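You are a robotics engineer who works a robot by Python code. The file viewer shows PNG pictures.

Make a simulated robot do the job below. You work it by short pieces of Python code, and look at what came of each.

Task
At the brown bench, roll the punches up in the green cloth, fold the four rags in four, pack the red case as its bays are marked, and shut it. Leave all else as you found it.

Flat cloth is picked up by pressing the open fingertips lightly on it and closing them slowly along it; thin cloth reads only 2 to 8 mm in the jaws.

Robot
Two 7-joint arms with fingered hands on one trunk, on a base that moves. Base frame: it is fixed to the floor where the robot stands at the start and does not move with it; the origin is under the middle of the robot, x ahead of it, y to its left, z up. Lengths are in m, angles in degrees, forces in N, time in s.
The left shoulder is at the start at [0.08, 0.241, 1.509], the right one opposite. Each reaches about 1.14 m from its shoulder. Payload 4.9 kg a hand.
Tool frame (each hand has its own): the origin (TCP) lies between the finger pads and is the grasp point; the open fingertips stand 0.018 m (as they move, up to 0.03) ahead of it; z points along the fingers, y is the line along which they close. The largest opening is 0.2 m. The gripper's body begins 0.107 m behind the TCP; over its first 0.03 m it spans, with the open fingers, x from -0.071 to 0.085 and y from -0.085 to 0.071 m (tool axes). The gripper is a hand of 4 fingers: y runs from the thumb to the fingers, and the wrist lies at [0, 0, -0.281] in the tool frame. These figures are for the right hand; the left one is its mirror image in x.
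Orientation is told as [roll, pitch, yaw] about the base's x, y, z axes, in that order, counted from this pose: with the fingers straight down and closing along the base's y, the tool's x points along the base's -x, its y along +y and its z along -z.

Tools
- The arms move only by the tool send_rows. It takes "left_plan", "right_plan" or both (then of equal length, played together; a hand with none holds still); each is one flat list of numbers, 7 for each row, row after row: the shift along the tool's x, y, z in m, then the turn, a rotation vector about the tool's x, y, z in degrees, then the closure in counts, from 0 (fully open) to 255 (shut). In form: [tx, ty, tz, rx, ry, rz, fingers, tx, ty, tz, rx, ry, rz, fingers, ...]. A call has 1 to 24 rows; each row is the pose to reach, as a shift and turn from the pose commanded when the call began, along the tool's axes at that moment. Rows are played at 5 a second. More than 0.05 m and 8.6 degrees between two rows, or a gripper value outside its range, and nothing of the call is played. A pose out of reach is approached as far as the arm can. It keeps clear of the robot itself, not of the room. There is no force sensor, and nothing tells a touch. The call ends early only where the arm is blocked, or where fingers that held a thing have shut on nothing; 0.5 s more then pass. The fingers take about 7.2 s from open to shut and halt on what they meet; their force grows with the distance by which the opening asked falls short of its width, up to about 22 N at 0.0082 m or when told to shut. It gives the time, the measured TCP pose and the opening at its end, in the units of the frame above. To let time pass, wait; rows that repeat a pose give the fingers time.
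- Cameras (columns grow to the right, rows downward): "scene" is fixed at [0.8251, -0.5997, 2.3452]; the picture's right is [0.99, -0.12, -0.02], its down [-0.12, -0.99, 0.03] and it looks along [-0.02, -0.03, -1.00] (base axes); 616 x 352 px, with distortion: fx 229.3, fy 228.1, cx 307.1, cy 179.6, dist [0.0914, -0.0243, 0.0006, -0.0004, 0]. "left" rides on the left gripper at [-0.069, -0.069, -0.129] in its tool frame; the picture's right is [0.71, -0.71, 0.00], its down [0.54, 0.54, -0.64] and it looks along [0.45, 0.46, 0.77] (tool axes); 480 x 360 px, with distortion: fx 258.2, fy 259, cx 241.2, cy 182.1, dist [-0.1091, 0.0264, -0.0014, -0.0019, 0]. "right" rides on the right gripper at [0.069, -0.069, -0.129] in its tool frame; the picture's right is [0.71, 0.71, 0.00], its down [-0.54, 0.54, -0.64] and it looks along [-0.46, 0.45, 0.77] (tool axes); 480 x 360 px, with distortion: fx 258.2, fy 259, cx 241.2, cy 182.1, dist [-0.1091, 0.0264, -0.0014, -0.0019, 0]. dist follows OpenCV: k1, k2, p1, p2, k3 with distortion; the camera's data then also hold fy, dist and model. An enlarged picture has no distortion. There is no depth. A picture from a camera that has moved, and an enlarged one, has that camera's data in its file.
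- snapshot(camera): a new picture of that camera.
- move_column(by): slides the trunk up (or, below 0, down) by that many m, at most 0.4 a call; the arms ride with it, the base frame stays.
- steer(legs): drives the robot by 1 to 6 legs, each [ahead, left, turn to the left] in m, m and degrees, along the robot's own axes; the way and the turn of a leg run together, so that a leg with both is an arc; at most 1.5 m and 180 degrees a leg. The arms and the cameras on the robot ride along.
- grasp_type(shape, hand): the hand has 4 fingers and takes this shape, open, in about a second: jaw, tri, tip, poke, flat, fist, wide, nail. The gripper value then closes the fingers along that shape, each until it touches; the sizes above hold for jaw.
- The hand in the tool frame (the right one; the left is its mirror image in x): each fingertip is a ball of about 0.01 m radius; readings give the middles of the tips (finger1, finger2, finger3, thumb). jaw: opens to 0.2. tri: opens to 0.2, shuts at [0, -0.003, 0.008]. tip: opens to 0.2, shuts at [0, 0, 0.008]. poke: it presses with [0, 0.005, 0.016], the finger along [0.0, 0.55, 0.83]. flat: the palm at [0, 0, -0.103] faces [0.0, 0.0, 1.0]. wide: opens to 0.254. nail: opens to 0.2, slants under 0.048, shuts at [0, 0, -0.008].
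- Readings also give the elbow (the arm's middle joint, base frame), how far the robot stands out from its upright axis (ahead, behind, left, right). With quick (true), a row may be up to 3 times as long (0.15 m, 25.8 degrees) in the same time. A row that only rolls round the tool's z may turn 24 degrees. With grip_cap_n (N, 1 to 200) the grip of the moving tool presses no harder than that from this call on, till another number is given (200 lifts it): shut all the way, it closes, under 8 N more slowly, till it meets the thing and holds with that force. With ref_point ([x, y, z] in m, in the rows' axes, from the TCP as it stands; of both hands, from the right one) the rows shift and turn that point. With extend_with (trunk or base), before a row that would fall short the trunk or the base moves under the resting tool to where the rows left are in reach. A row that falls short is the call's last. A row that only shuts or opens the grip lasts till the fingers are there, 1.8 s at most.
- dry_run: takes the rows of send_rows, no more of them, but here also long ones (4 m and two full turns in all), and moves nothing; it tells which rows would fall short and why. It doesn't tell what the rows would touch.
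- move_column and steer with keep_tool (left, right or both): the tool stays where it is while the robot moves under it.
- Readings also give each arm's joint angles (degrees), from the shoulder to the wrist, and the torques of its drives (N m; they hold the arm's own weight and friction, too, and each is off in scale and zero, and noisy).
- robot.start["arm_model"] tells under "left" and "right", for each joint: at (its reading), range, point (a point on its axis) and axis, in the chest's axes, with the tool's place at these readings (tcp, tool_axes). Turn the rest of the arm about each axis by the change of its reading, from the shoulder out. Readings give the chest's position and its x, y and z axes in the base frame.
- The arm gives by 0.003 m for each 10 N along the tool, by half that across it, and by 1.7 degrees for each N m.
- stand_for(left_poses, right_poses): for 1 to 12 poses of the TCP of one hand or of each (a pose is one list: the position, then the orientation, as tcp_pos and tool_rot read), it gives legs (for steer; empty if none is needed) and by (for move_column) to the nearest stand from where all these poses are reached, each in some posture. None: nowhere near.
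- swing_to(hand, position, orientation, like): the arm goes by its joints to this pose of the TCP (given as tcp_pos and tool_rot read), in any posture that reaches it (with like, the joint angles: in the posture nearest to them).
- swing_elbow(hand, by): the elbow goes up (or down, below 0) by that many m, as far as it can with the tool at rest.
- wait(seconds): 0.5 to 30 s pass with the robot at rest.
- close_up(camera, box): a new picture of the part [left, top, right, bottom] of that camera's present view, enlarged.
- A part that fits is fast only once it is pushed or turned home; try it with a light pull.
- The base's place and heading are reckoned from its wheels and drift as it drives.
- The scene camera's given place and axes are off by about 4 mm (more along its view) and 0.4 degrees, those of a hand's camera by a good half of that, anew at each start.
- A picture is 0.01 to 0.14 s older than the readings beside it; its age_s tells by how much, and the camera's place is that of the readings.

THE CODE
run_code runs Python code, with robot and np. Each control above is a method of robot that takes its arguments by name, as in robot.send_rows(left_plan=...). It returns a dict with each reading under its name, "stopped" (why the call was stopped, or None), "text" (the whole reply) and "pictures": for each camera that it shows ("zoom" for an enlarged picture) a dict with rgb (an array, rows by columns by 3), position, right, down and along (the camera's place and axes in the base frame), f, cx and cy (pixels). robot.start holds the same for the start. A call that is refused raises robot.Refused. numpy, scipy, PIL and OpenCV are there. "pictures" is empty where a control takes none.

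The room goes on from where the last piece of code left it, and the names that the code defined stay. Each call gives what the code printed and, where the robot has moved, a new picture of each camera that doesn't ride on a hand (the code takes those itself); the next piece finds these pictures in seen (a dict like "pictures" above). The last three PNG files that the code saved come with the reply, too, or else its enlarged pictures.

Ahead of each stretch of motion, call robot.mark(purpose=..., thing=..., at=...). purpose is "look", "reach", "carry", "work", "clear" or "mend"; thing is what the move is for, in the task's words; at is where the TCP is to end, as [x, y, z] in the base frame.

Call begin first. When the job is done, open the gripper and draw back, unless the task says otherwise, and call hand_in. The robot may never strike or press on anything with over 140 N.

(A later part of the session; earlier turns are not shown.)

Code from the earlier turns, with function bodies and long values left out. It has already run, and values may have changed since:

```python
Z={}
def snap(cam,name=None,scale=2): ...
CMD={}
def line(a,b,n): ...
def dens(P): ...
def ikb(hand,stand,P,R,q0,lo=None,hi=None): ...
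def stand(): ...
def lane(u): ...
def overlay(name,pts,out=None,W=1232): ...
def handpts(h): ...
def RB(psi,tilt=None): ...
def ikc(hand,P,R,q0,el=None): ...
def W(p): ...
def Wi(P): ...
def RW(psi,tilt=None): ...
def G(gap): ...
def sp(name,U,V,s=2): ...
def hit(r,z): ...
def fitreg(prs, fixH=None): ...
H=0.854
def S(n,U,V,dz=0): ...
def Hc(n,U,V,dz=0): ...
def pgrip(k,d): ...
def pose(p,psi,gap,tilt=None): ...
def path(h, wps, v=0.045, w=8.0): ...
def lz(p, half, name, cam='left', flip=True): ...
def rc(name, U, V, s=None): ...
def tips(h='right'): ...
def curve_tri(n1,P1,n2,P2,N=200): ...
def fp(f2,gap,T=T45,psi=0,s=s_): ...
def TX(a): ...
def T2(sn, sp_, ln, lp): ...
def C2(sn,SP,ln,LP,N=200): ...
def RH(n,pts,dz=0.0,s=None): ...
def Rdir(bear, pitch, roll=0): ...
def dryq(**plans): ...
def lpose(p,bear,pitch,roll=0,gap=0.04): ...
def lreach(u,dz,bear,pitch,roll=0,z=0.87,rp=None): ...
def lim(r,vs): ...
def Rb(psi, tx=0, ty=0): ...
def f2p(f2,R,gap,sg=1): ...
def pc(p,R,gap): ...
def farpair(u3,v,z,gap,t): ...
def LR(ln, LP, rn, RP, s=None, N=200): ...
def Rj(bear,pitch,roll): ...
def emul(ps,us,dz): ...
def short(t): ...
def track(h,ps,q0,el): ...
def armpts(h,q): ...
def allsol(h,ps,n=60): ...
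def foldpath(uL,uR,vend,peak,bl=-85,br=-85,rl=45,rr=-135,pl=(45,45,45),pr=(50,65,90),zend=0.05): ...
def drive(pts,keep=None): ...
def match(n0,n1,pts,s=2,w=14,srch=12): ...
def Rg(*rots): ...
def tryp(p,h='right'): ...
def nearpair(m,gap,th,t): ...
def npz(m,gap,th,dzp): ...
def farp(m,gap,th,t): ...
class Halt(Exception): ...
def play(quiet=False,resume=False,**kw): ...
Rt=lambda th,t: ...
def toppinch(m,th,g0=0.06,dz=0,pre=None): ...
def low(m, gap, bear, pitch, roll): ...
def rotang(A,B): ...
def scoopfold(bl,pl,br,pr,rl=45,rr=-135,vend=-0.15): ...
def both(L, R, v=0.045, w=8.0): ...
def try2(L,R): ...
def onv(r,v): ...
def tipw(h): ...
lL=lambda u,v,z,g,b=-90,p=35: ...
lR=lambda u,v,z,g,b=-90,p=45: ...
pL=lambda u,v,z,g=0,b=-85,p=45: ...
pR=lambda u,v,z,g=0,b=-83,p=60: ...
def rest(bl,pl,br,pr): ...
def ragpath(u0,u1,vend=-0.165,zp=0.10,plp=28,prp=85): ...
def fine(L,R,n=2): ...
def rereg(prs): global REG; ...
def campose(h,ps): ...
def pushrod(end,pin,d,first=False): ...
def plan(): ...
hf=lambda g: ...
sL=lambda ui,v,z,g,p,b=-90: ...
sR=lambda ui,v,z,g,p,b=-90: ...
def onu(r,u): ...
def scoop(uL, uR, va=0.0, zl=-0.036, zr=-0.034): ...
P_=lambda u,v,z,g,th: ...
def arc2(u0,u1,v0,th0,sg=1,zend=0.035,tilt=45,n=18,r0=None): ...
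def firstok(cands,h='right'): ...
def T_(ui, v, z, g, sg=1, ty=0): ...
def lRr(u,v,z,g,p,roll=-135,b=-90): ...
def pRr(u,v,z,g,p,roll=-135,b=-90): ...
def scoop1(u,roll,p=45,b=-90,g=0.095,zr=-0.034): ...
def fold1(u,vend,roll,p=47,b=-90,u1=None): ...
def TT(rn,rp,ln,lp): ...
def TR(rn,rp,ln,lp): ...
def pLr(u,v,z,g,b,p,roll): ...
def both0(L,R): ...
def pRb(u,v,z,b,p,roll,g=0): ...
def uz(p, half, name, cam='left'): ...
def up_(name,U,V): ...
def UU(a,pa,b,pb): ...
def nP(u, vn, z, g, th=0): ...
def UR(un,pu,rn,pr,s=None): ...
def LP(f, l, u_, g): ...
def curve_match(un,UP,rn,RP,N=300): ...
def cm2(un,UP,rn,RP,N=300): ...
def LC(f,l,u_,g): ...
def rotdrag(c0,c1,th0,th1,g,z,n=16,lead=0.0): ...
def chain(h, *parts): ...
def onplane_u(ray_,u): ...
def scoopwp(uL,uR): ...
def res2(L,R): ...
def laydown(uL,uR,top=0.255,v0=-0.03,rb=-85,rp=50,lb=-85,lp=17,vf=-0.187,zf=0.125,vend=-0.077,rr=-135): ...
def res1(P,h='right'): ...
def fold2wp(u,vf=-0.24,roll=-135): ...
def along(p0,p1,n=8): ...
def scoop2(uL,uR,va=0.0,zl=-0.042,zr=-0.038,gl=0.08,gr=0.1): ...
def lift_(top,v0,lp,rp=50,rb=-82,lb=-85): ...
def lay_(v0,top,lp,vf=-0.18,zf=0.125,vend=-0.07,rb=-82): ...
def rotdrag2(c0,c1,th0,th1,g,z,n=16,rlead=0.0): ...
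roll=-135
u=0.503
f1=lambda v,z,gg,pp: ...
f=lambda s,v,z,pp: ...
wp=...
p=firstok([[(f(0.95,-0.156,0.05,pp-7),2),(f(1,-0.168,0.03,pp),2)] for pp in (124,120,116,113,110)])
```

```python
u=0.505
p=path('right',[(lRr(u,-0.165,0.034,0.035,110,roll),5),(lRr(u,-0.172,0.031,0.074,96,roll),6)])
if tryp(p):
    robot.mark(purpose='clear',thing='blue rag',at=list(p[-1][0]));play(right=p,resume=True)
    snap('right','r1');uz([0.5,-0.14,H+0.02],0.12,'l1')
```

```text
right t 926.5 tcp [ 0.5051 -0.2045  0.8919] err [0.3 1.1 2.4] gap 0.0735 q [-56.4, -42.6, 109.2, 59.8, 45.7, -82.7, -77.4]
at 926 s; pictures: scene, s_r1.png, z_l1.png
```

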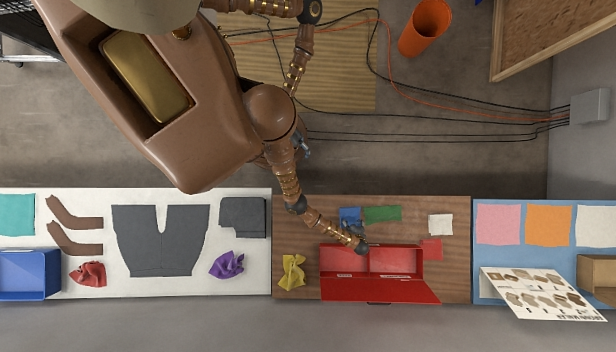

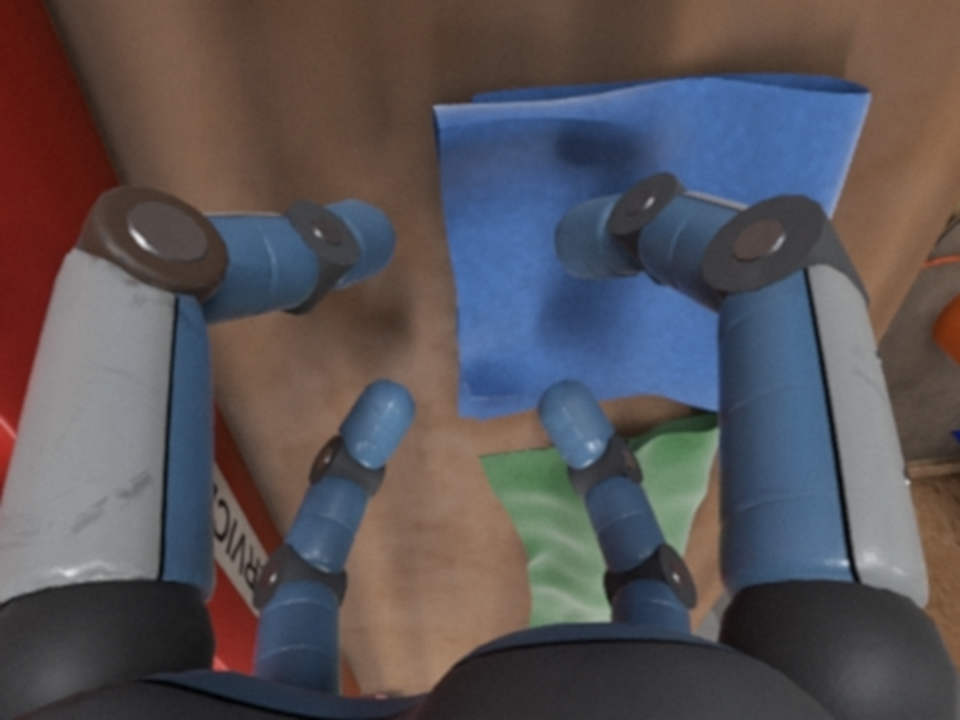

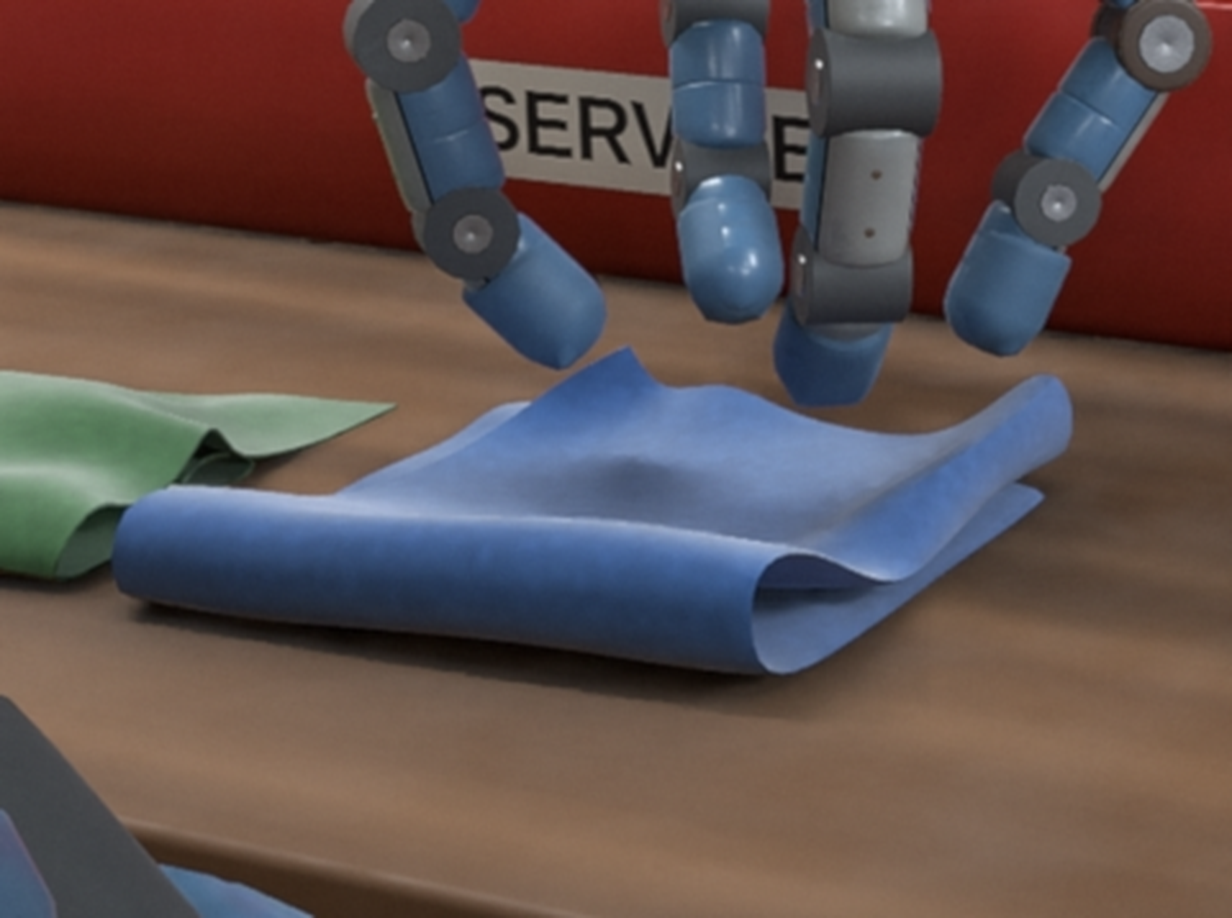

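```python
lz([0.13,-0.5,H],0.2,'y0','scene');uz([0.13,-0.48,H+0.02],0.16,'yl')
```

```text
at 926 s; pictures: z_y0.png, z_yl.png
```

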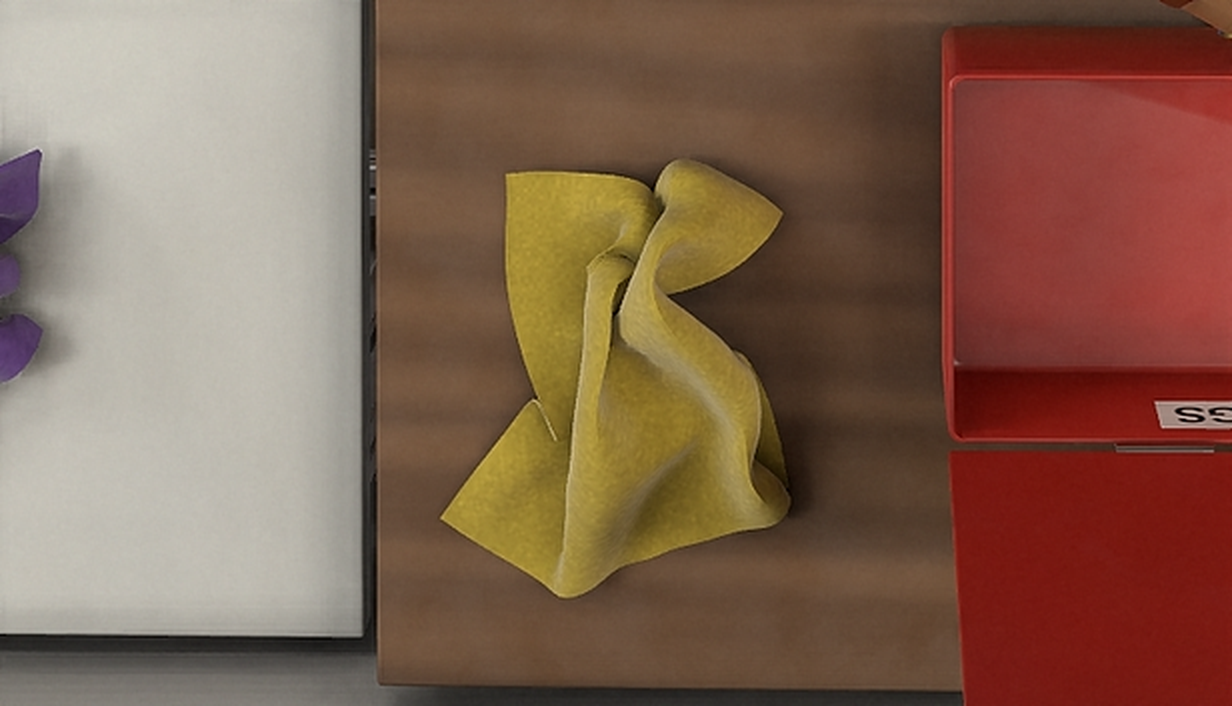

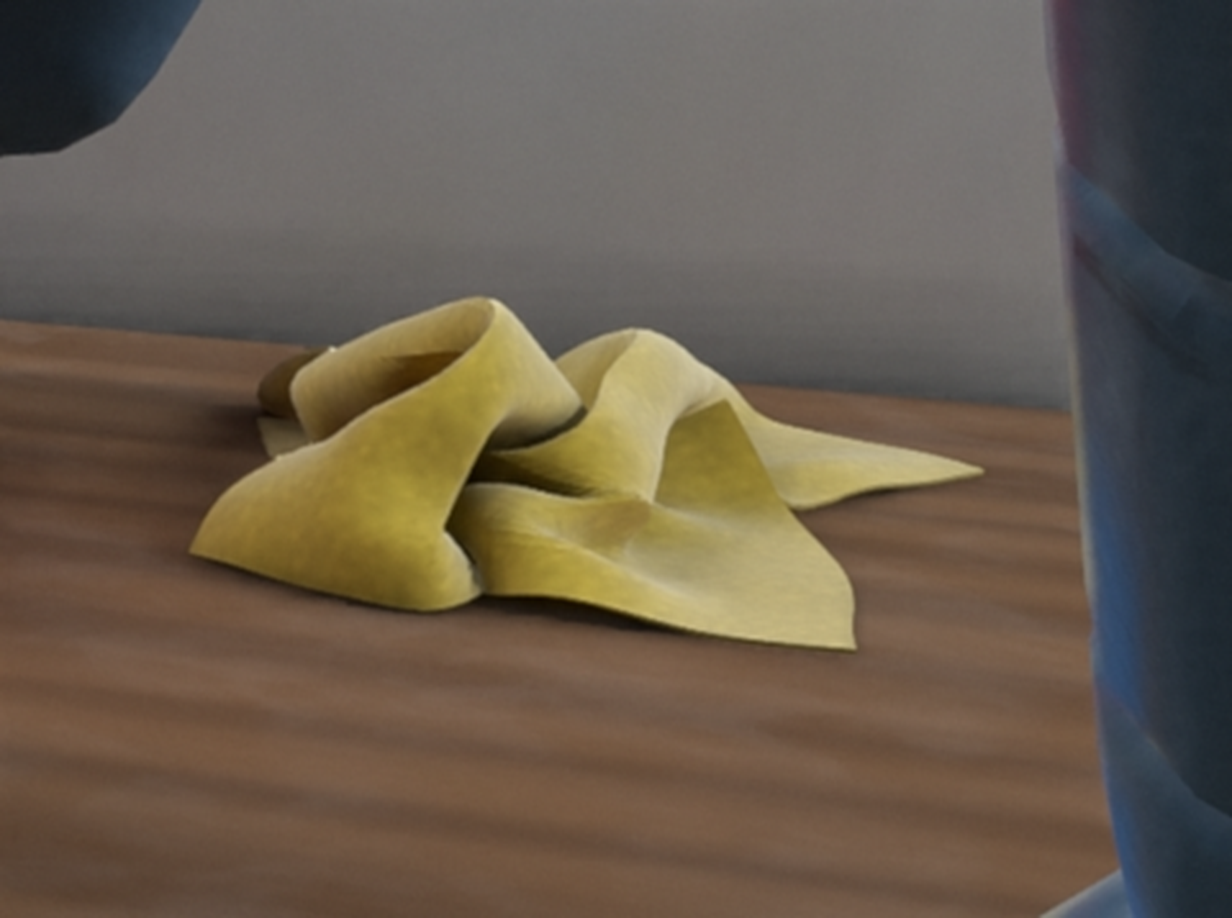

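```python
for q in [(507,174),(600,175),(640,183),(508,270),(590,265),(610,252),(782,212),(680,160)]:print(q,S('y0',*q).round(4))
p=path('right',[(lRr(0.503,-0.168,0.07,0.07,94,roll),2),pR(0.42,-0.2,0.13,0.055,-90,85),pR(0.22,-0.3,0.13,0.025,-90,72),lR(0.093,-0.41,0.07,0.012,-90,65)])
if tryp(p+path('right',[lR(0.093,-0.424,0.006,0.012,-90,65)])[-1:]):
    robot.mark(purpose='reach',thing='yellow rag',at=list(lR(0.093,-0.424,0.006,0.012,-90,65)[0]));play(right=p)
    snap('right','r1');lz([0.3,-0.3,H],0.4,'w0','scene');print(tipw('right'))
```

```text
(507, 174) [ 0.0683 -0.3969  0.854 ]
(600, 175) [ 0.1185 -0.3971  0.854 ]
(640, 183) [ 0.1401 -0.4013  0.854 ]
(508, 270) [ 0.0687 -0.4494  0.854 ]
(590, 265) [ 0.113  -0.4463  0.854 ]
(610, 252) [ 0.1238 -0.4391  0.854 ]
(782, 212) [ 0.2166 -0.4166  0.854 ]
(680, 160) [ 0.1616 -0.3886  0.854 ]
right t 930.7 tcp [ 0.0937 -0.4153  0.9368] err [0.8 1.1 0.9] gap 0.0123 q [-5.9, -43.4, 94.2, 76.0, 29.9, -61.2, -101.1]
[[ 0.0853 -0.4099  0.0722]
 [ 0.1039 -0.4095  0.0719]
 [ 0.1025 -0.4262  0.0808]
 [ 0.0852 -0.4265  0.0803]]
at 931 s; pictures: scene, s_r1.png, z_w0.png
```

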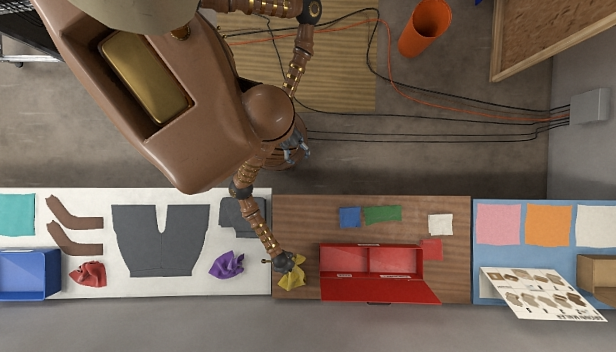

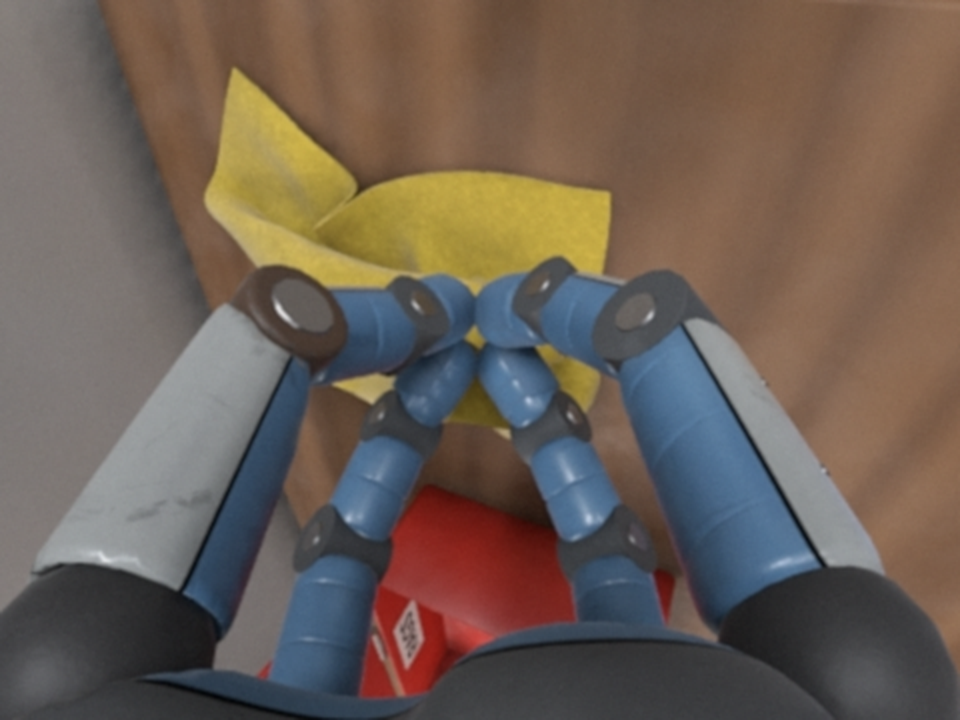

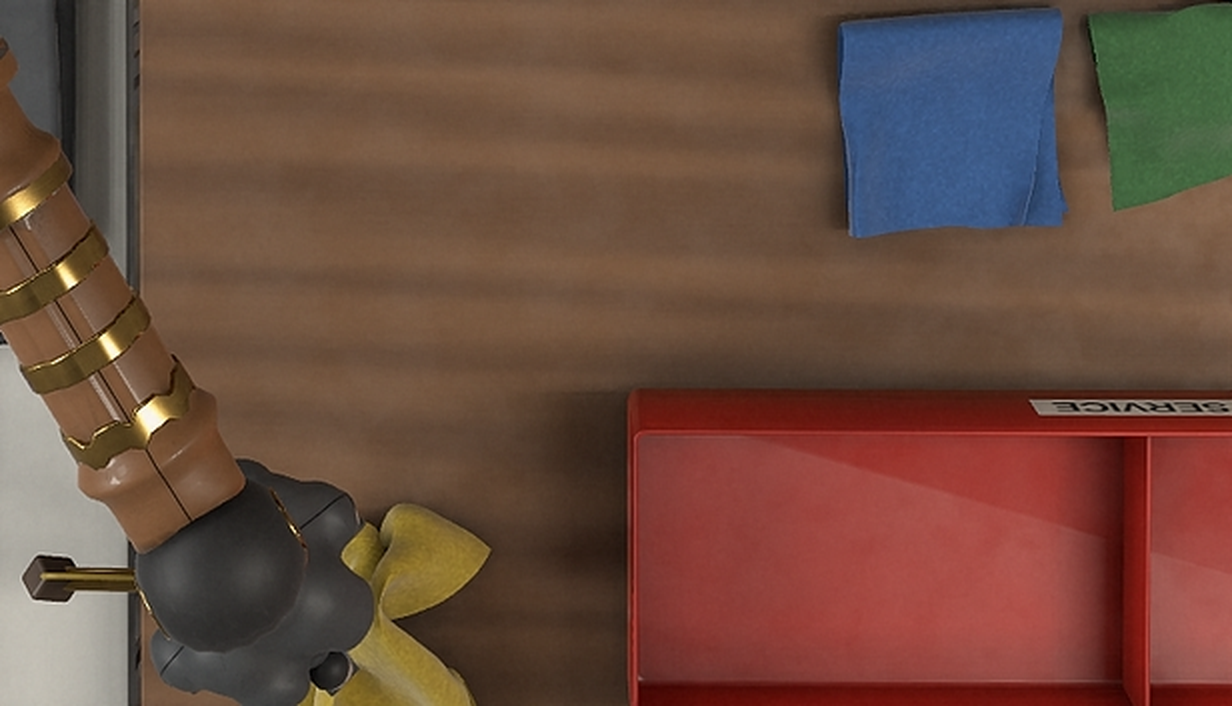

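```python
RH('r1',[(610,192),(604,270),(480,172)],0.001,2)
g=0.014;z=0.0055
p=path('right',[(lR(0.092,-0.424,0.025,g,-90,65),2),(lR(0.092,-0.425,z,g,-90,65),3)])
p2=line(p[-1],lR(0.15,-0.007,z,g,-90,65),20)
if tryp(p+p2):
    play(right=p,grip_cap_n=12);print(tipw('right'))
    robot.mark(purpose='work',thing='yellow rag',at=list(p2[-1][0]));play(right=p2);print(tipw('right'))
    snap('right','r1');uz([0.2,-0.08,H],0.2,'l1');lz([0.25,-0.15,H],0.3,'w0','scene')
```

```text
(610, 192) [ 0.0695 -0.3977]
(604, 270) [ 0.1036 -0.3954]
(480, 172) [ 0.0703 -0.4538]
right t 932.1 tcp [ 0.0927 -0.4309  0.8736] err [0.8 1.2 1.9] gap 0.0138 q [-12.8, -42.6, 96.1, 62.4, 31.0, -51.7, -103.2]
[[ 0.0806 -0.4248  0.0078]
 [ 0.1045 -0.424   0.0078]
 [ 0.104  -0.4451  0.0179]
 [ 0.0813 -0.4448  0.0167]]
right t 937.2 tcp [ 0.1504 -0.0119  0.8741] err [0.7 2.2 2.4] gap 0.0135 q [12.4, -59.3, 27.8, 118.2, -1.3, -65.8, -36.3]
[[ 0.1397 -0.005   0.0074]
 [ 0.1622 -0.0042  0.0083]
 [ 0.1618 -0.0261  0.0184]
 [ 0.1391 -0.0257  0.0172]]
at 937 s; pictures: scene, s_r1.png, z_l1.png, z_w0.png
```

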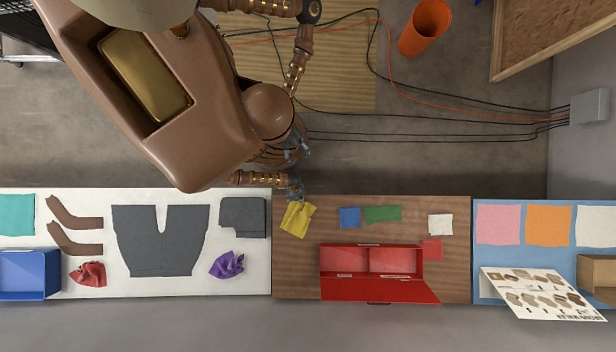

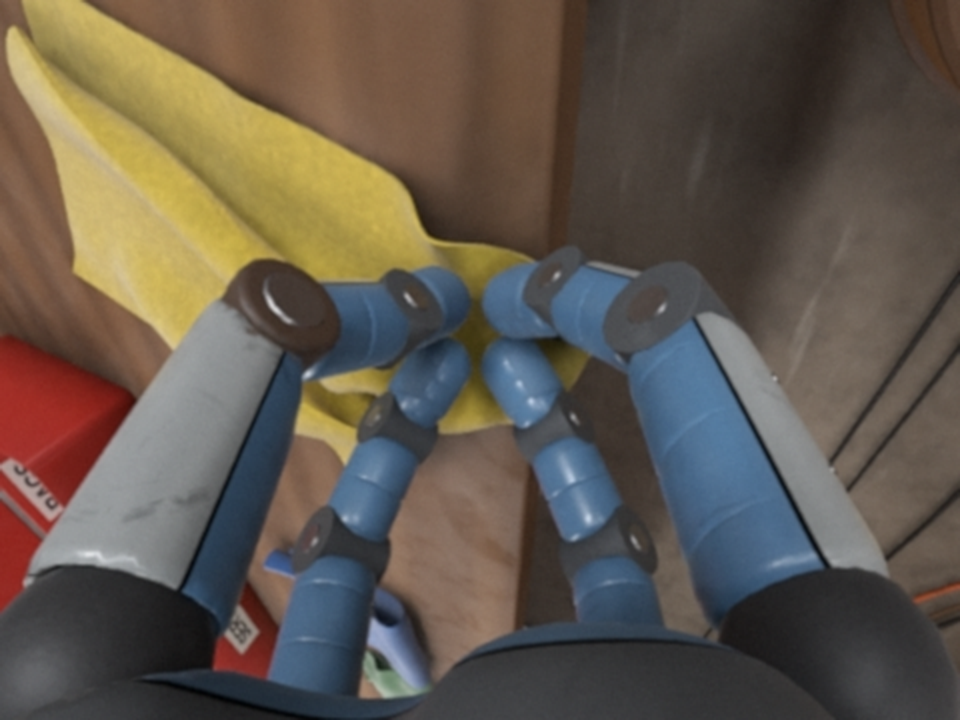

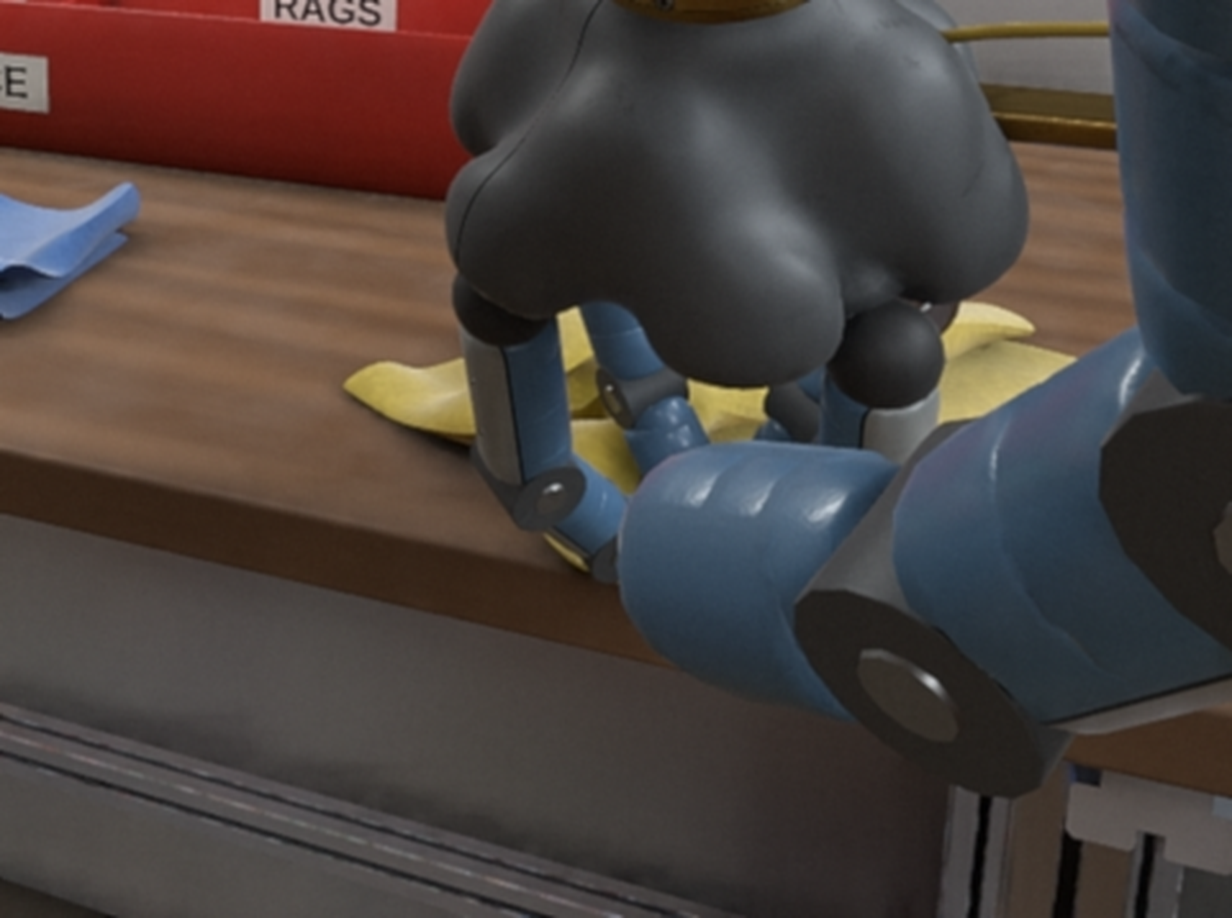

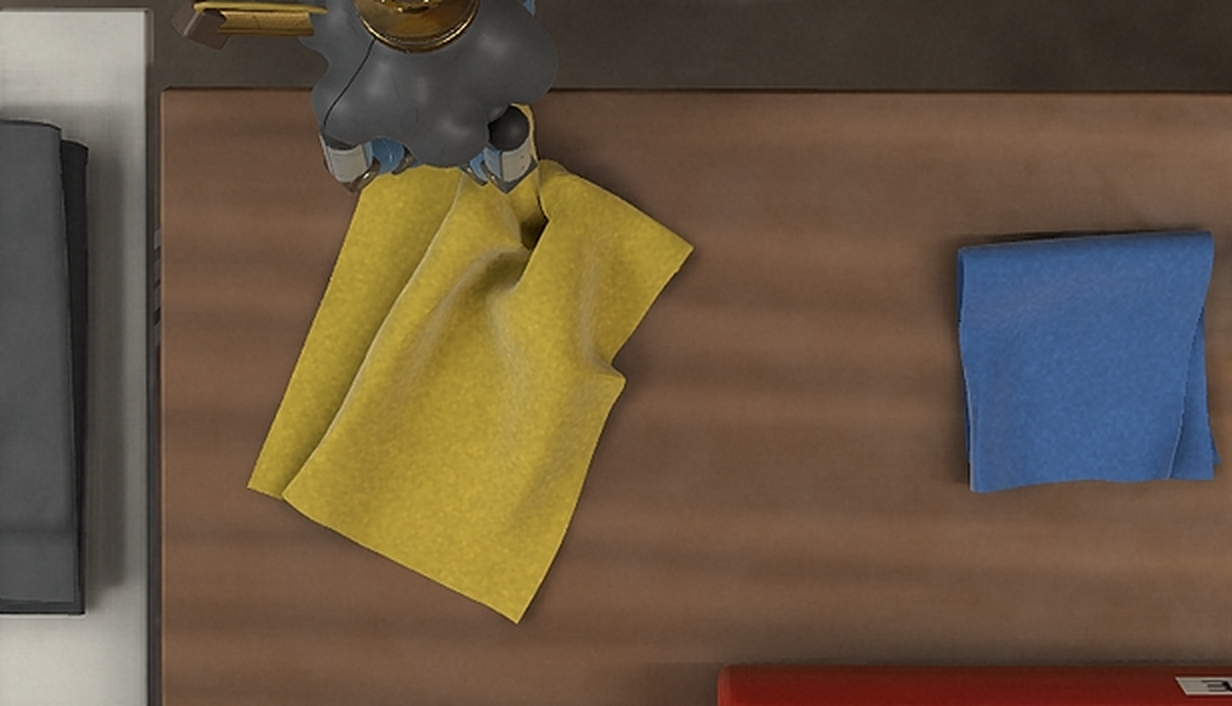

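```python
p=path('right',[(lR(0.152,-0.01,0.045,0.014,-90,65),2),lR(0.25,-0.06,0.1,0.014,-90,70),lR(0.3,-0.09,0.09,0.014,-90,70)])
if tryp(p):
    robot.mark(purpose='reach',thing='yellow rag',at=list(p[-1][0]));play(right=p)
    snap('right','r1');uz([0.18,-0.05,H],0.14,'l1');lz([0.2,-0.1,H],0.22,'w0','scene')
```

```text
right t 940.0 tcp [ 0.2999 -0.0968  0.9563] err [0.  1.4 0.8] gap 0.0132 q [-1.3, -46.5, 55.9, 117.2, 17.2, -83.9, -53.5]
at 940 s; pictures: scene, s_r1.png, z_l1.png, z_w0.png
```

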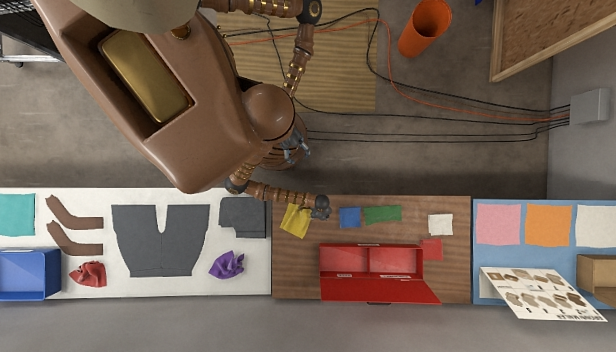

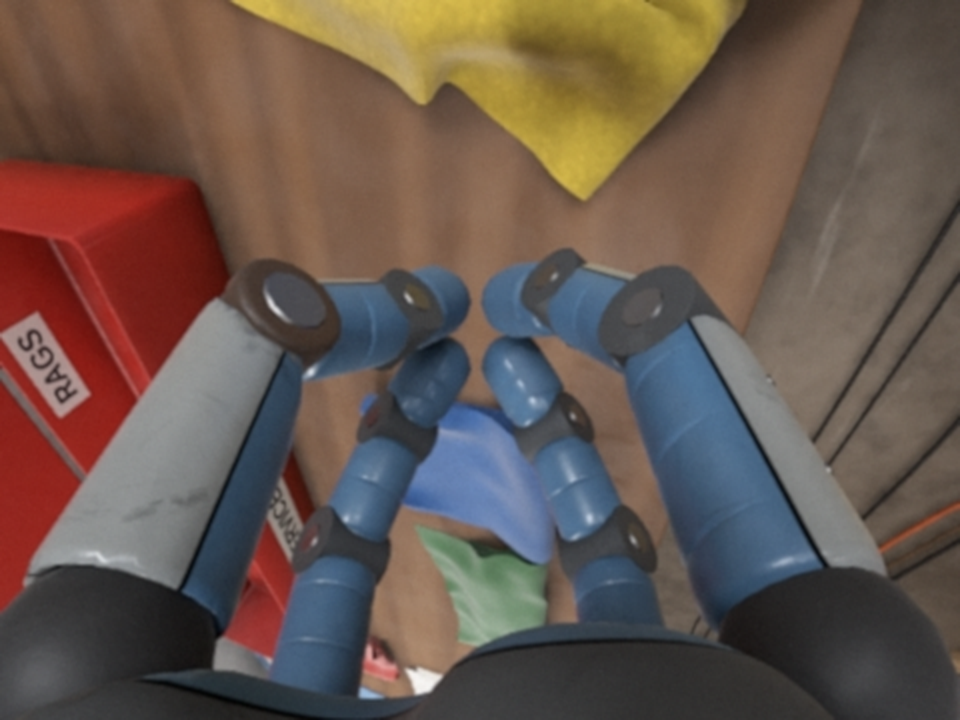

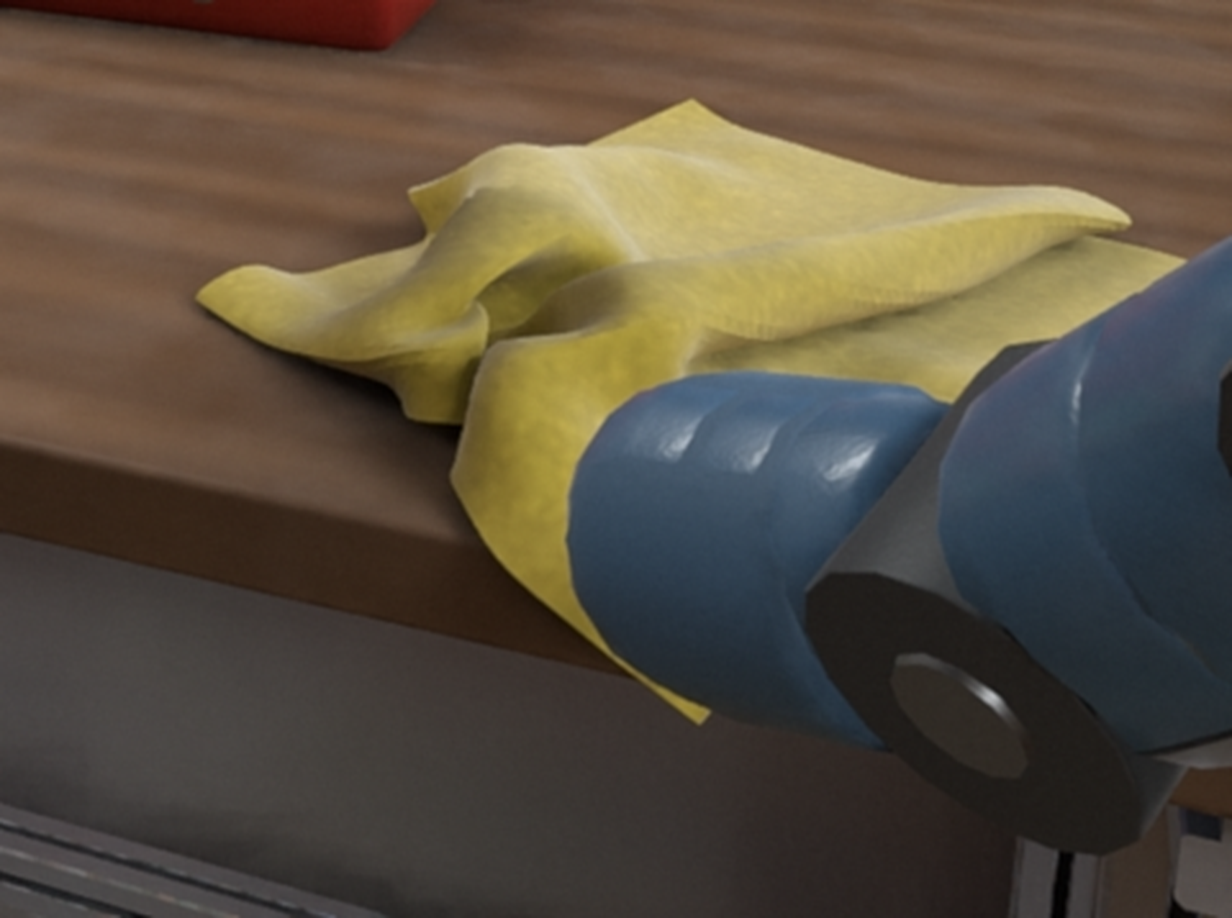

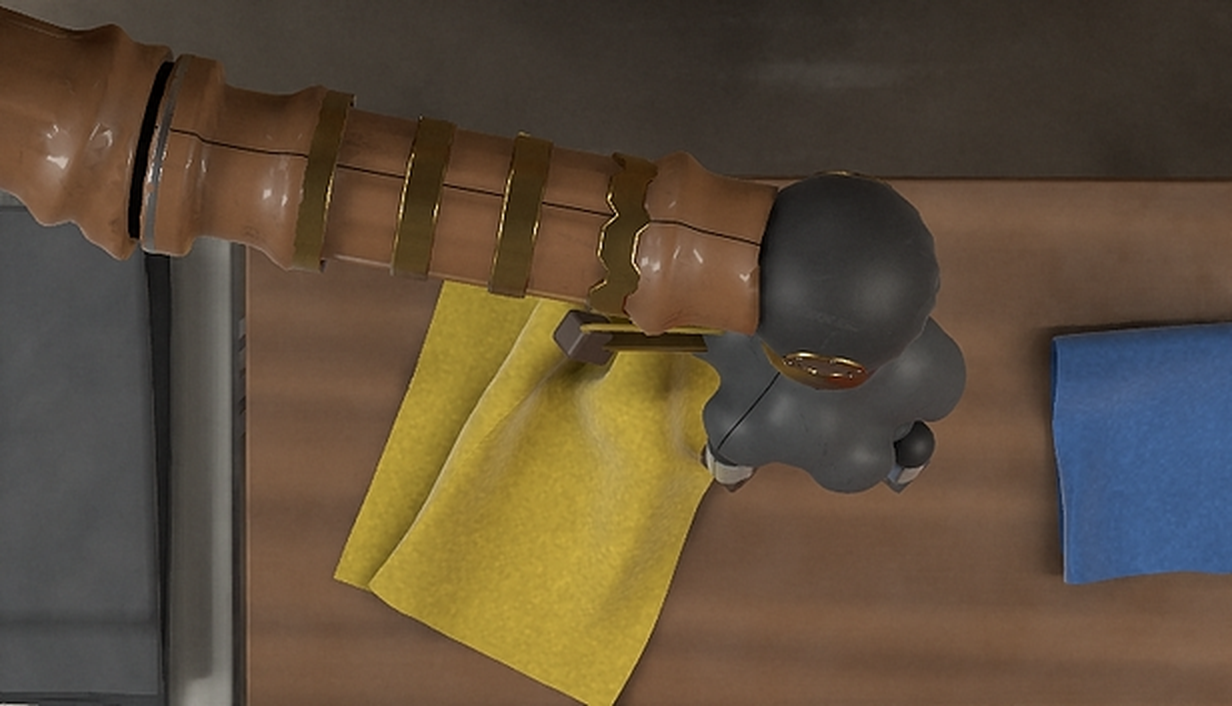

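```python
Z['la']=Z['l1']
for v_ in(0.015,0.025,0.035):print(onv(up_('la',702,724),v_).round(4))
p=firstok([[pL(0.165,0.18,0.09,0.08,-80,38),pL(0.16,0.11,0.015,0.07,-88,pp+3),lL(0.155,0.075,-0.036,0.068,-90,pp)] for pp in(24,28)],'left')
robot.mark(purpose='reach',thing='yellow rag',at=list(p[-1][0]));play(left=p)
uz([0.155,0.01,H-0.01],0.09,'l2');print(tipw('left'))
```

```text
[ 0.1451  0.015  -0.0227]
[ 0.144   0.025  -0.0162]
[ 0.143   0.035  -0.0097]
cand 0 8
left t 942.1 tcp [0.1548 0.0708 0.8492] err [-0.1  1.  -0.2] gap 0.0678 q [-38.9, 31.0, -96.4, 55.2, -16.7, 13.7, 3.4]
[[ 0.1234  0.0748 -0.0366]
 [ 0.1243  0.0515  0.0206]
 [ 0.1867  0.0501  0.0204]
 [ 0.1857  0.076  -0.0372]]
at 942 s; pictures: scene, z_l2.png
```

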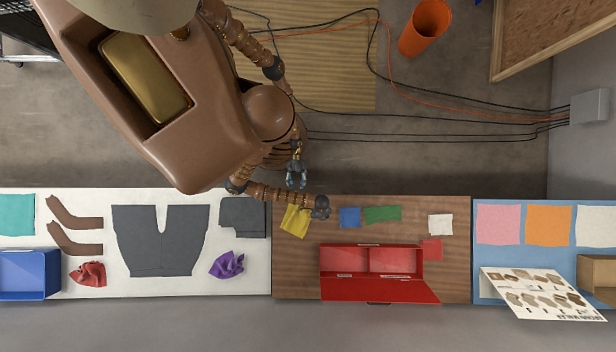

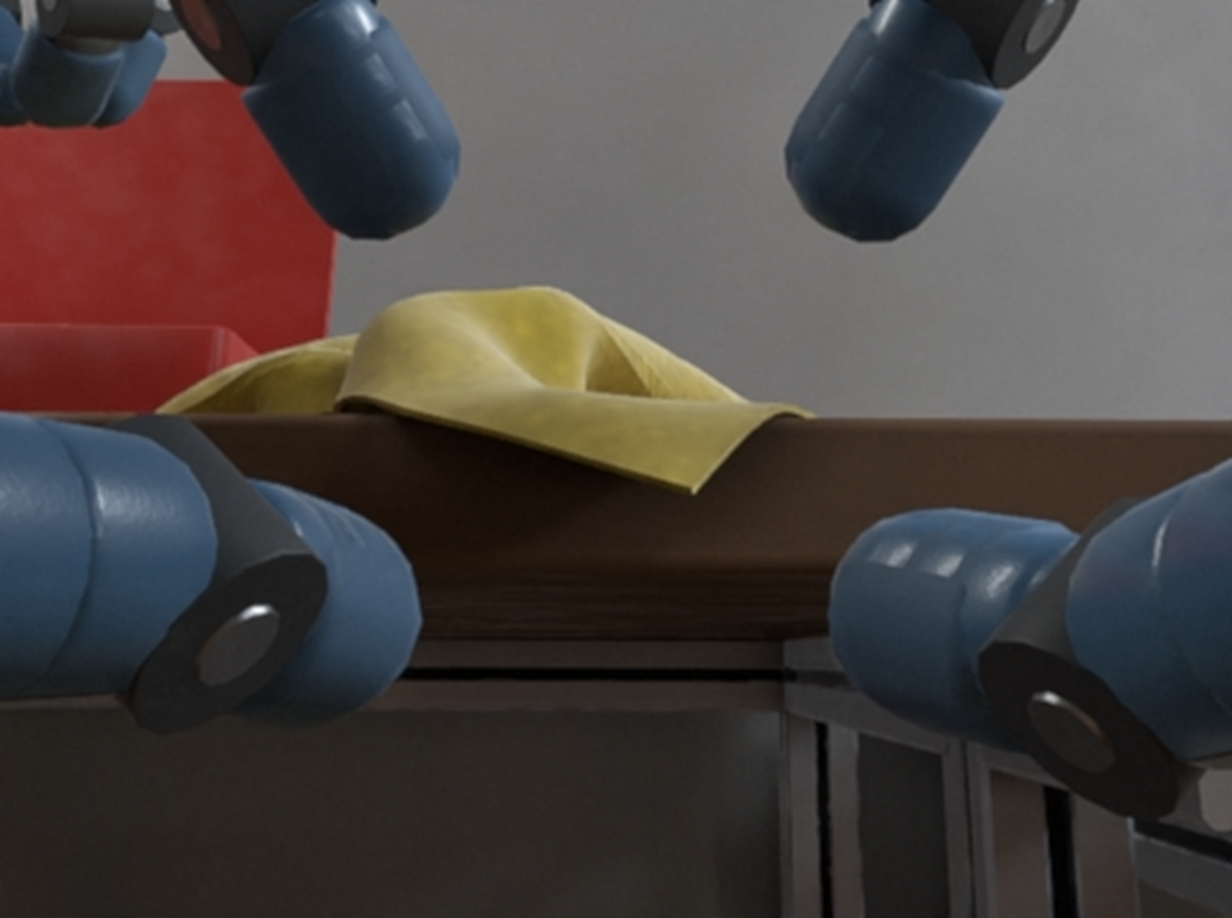

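```python
UU('la',(702,724),'l2',(695,492));UU('la',(452,482),'l2',(337,403))
for q in [(775,415),(810,416),(500,440),(1000,420),(1000,570)]:print(q,onv(up_('l2',*q),0.001).round(4))
lz([0.2,-0.05,H],0.15,'w1','scene');uz([0.155,0.0,H],0.13,'l3')
```

```text
[ 0.144   0.0223 -0.0181] 0.0003
[ 0.2025 -0.015   0.0008] 0.0004
(775, 415) [ 0.1298  0.001  -0.0036]
(810, 416) [ 0.1242  0.001  -0.0037]
(500, 440) [ 0.1731  0.001  -0.0078]
(1000, 420) [ 0.0942  0.001  -0.0042]
(1000, 570) [ 0.0958  0.001  -0.0274]
at 942 s; pictures: z_w1.png, z_l3.png
```

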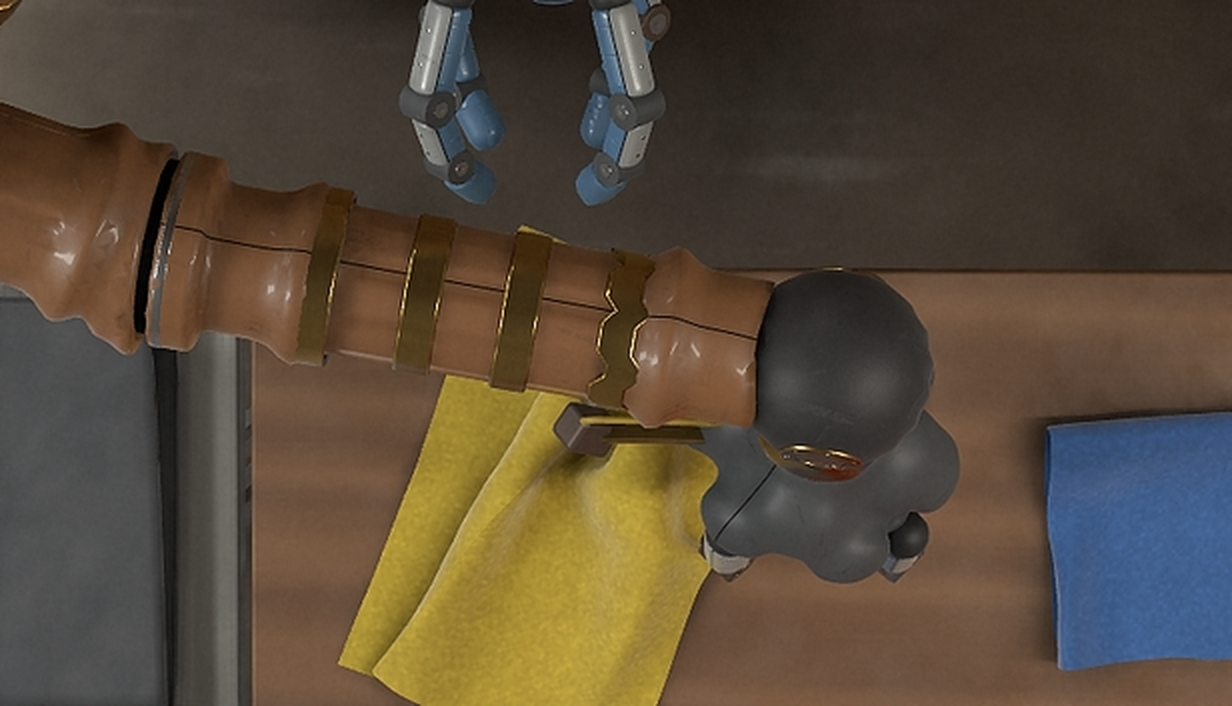

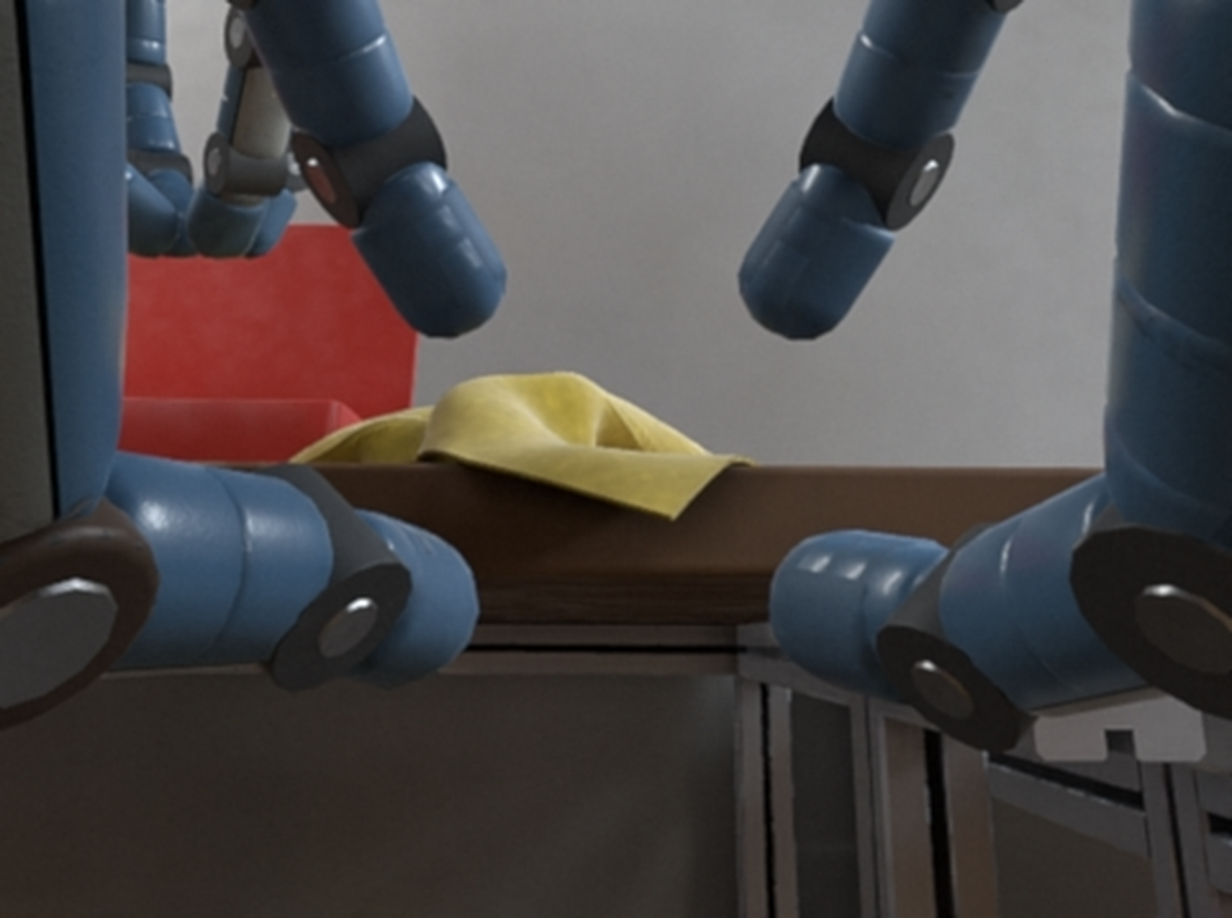

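```python
ul=0.151;fl=lambda v,z,g,p=24:lL(ul,v,z,g,-90,p)
wp=[(fl(0.035,-0.035,0.062),2),(fl(0.0115,-0.033,0.056),2),(fl(0.0112,-0.026,0.042),3),(fl(0.0112,-0.016,0.027),3),(fl(0.011,-0.005,0.014),3),(fl(0.009,0.005,0.005),3),(fl(0.006,0.012,0,26),5)]
p=path('left',wp)
if tryp(p,'left'):
    robot.mark(purpose='reach',thing='yellow rag',at=list(p[-1][0]));play(left=p,grip_cap_n=14,resume=True)
    uz([0.151,0.0,H+0.015],0.06,'l2');print(tipw('left'));snap('left','l1')
```

```text
left t 947.4 tcp [0.1504 0.0113 0.876 ] err [-0.4  1.1  0.5] gap 0.0159 q [-49.2, 35.3, -93.1, 54.3, -13.9, 7.7, 7.2]
[[0.1428 0.0098 0.0108]
 [0.1431 0.0025 0.0279]
 [0.1599 0.0021 0.0278]
 [0.1604 0.0105 0.0103]]
at 947 s; pictures: scene, z_l2.png, s_l1.png
```

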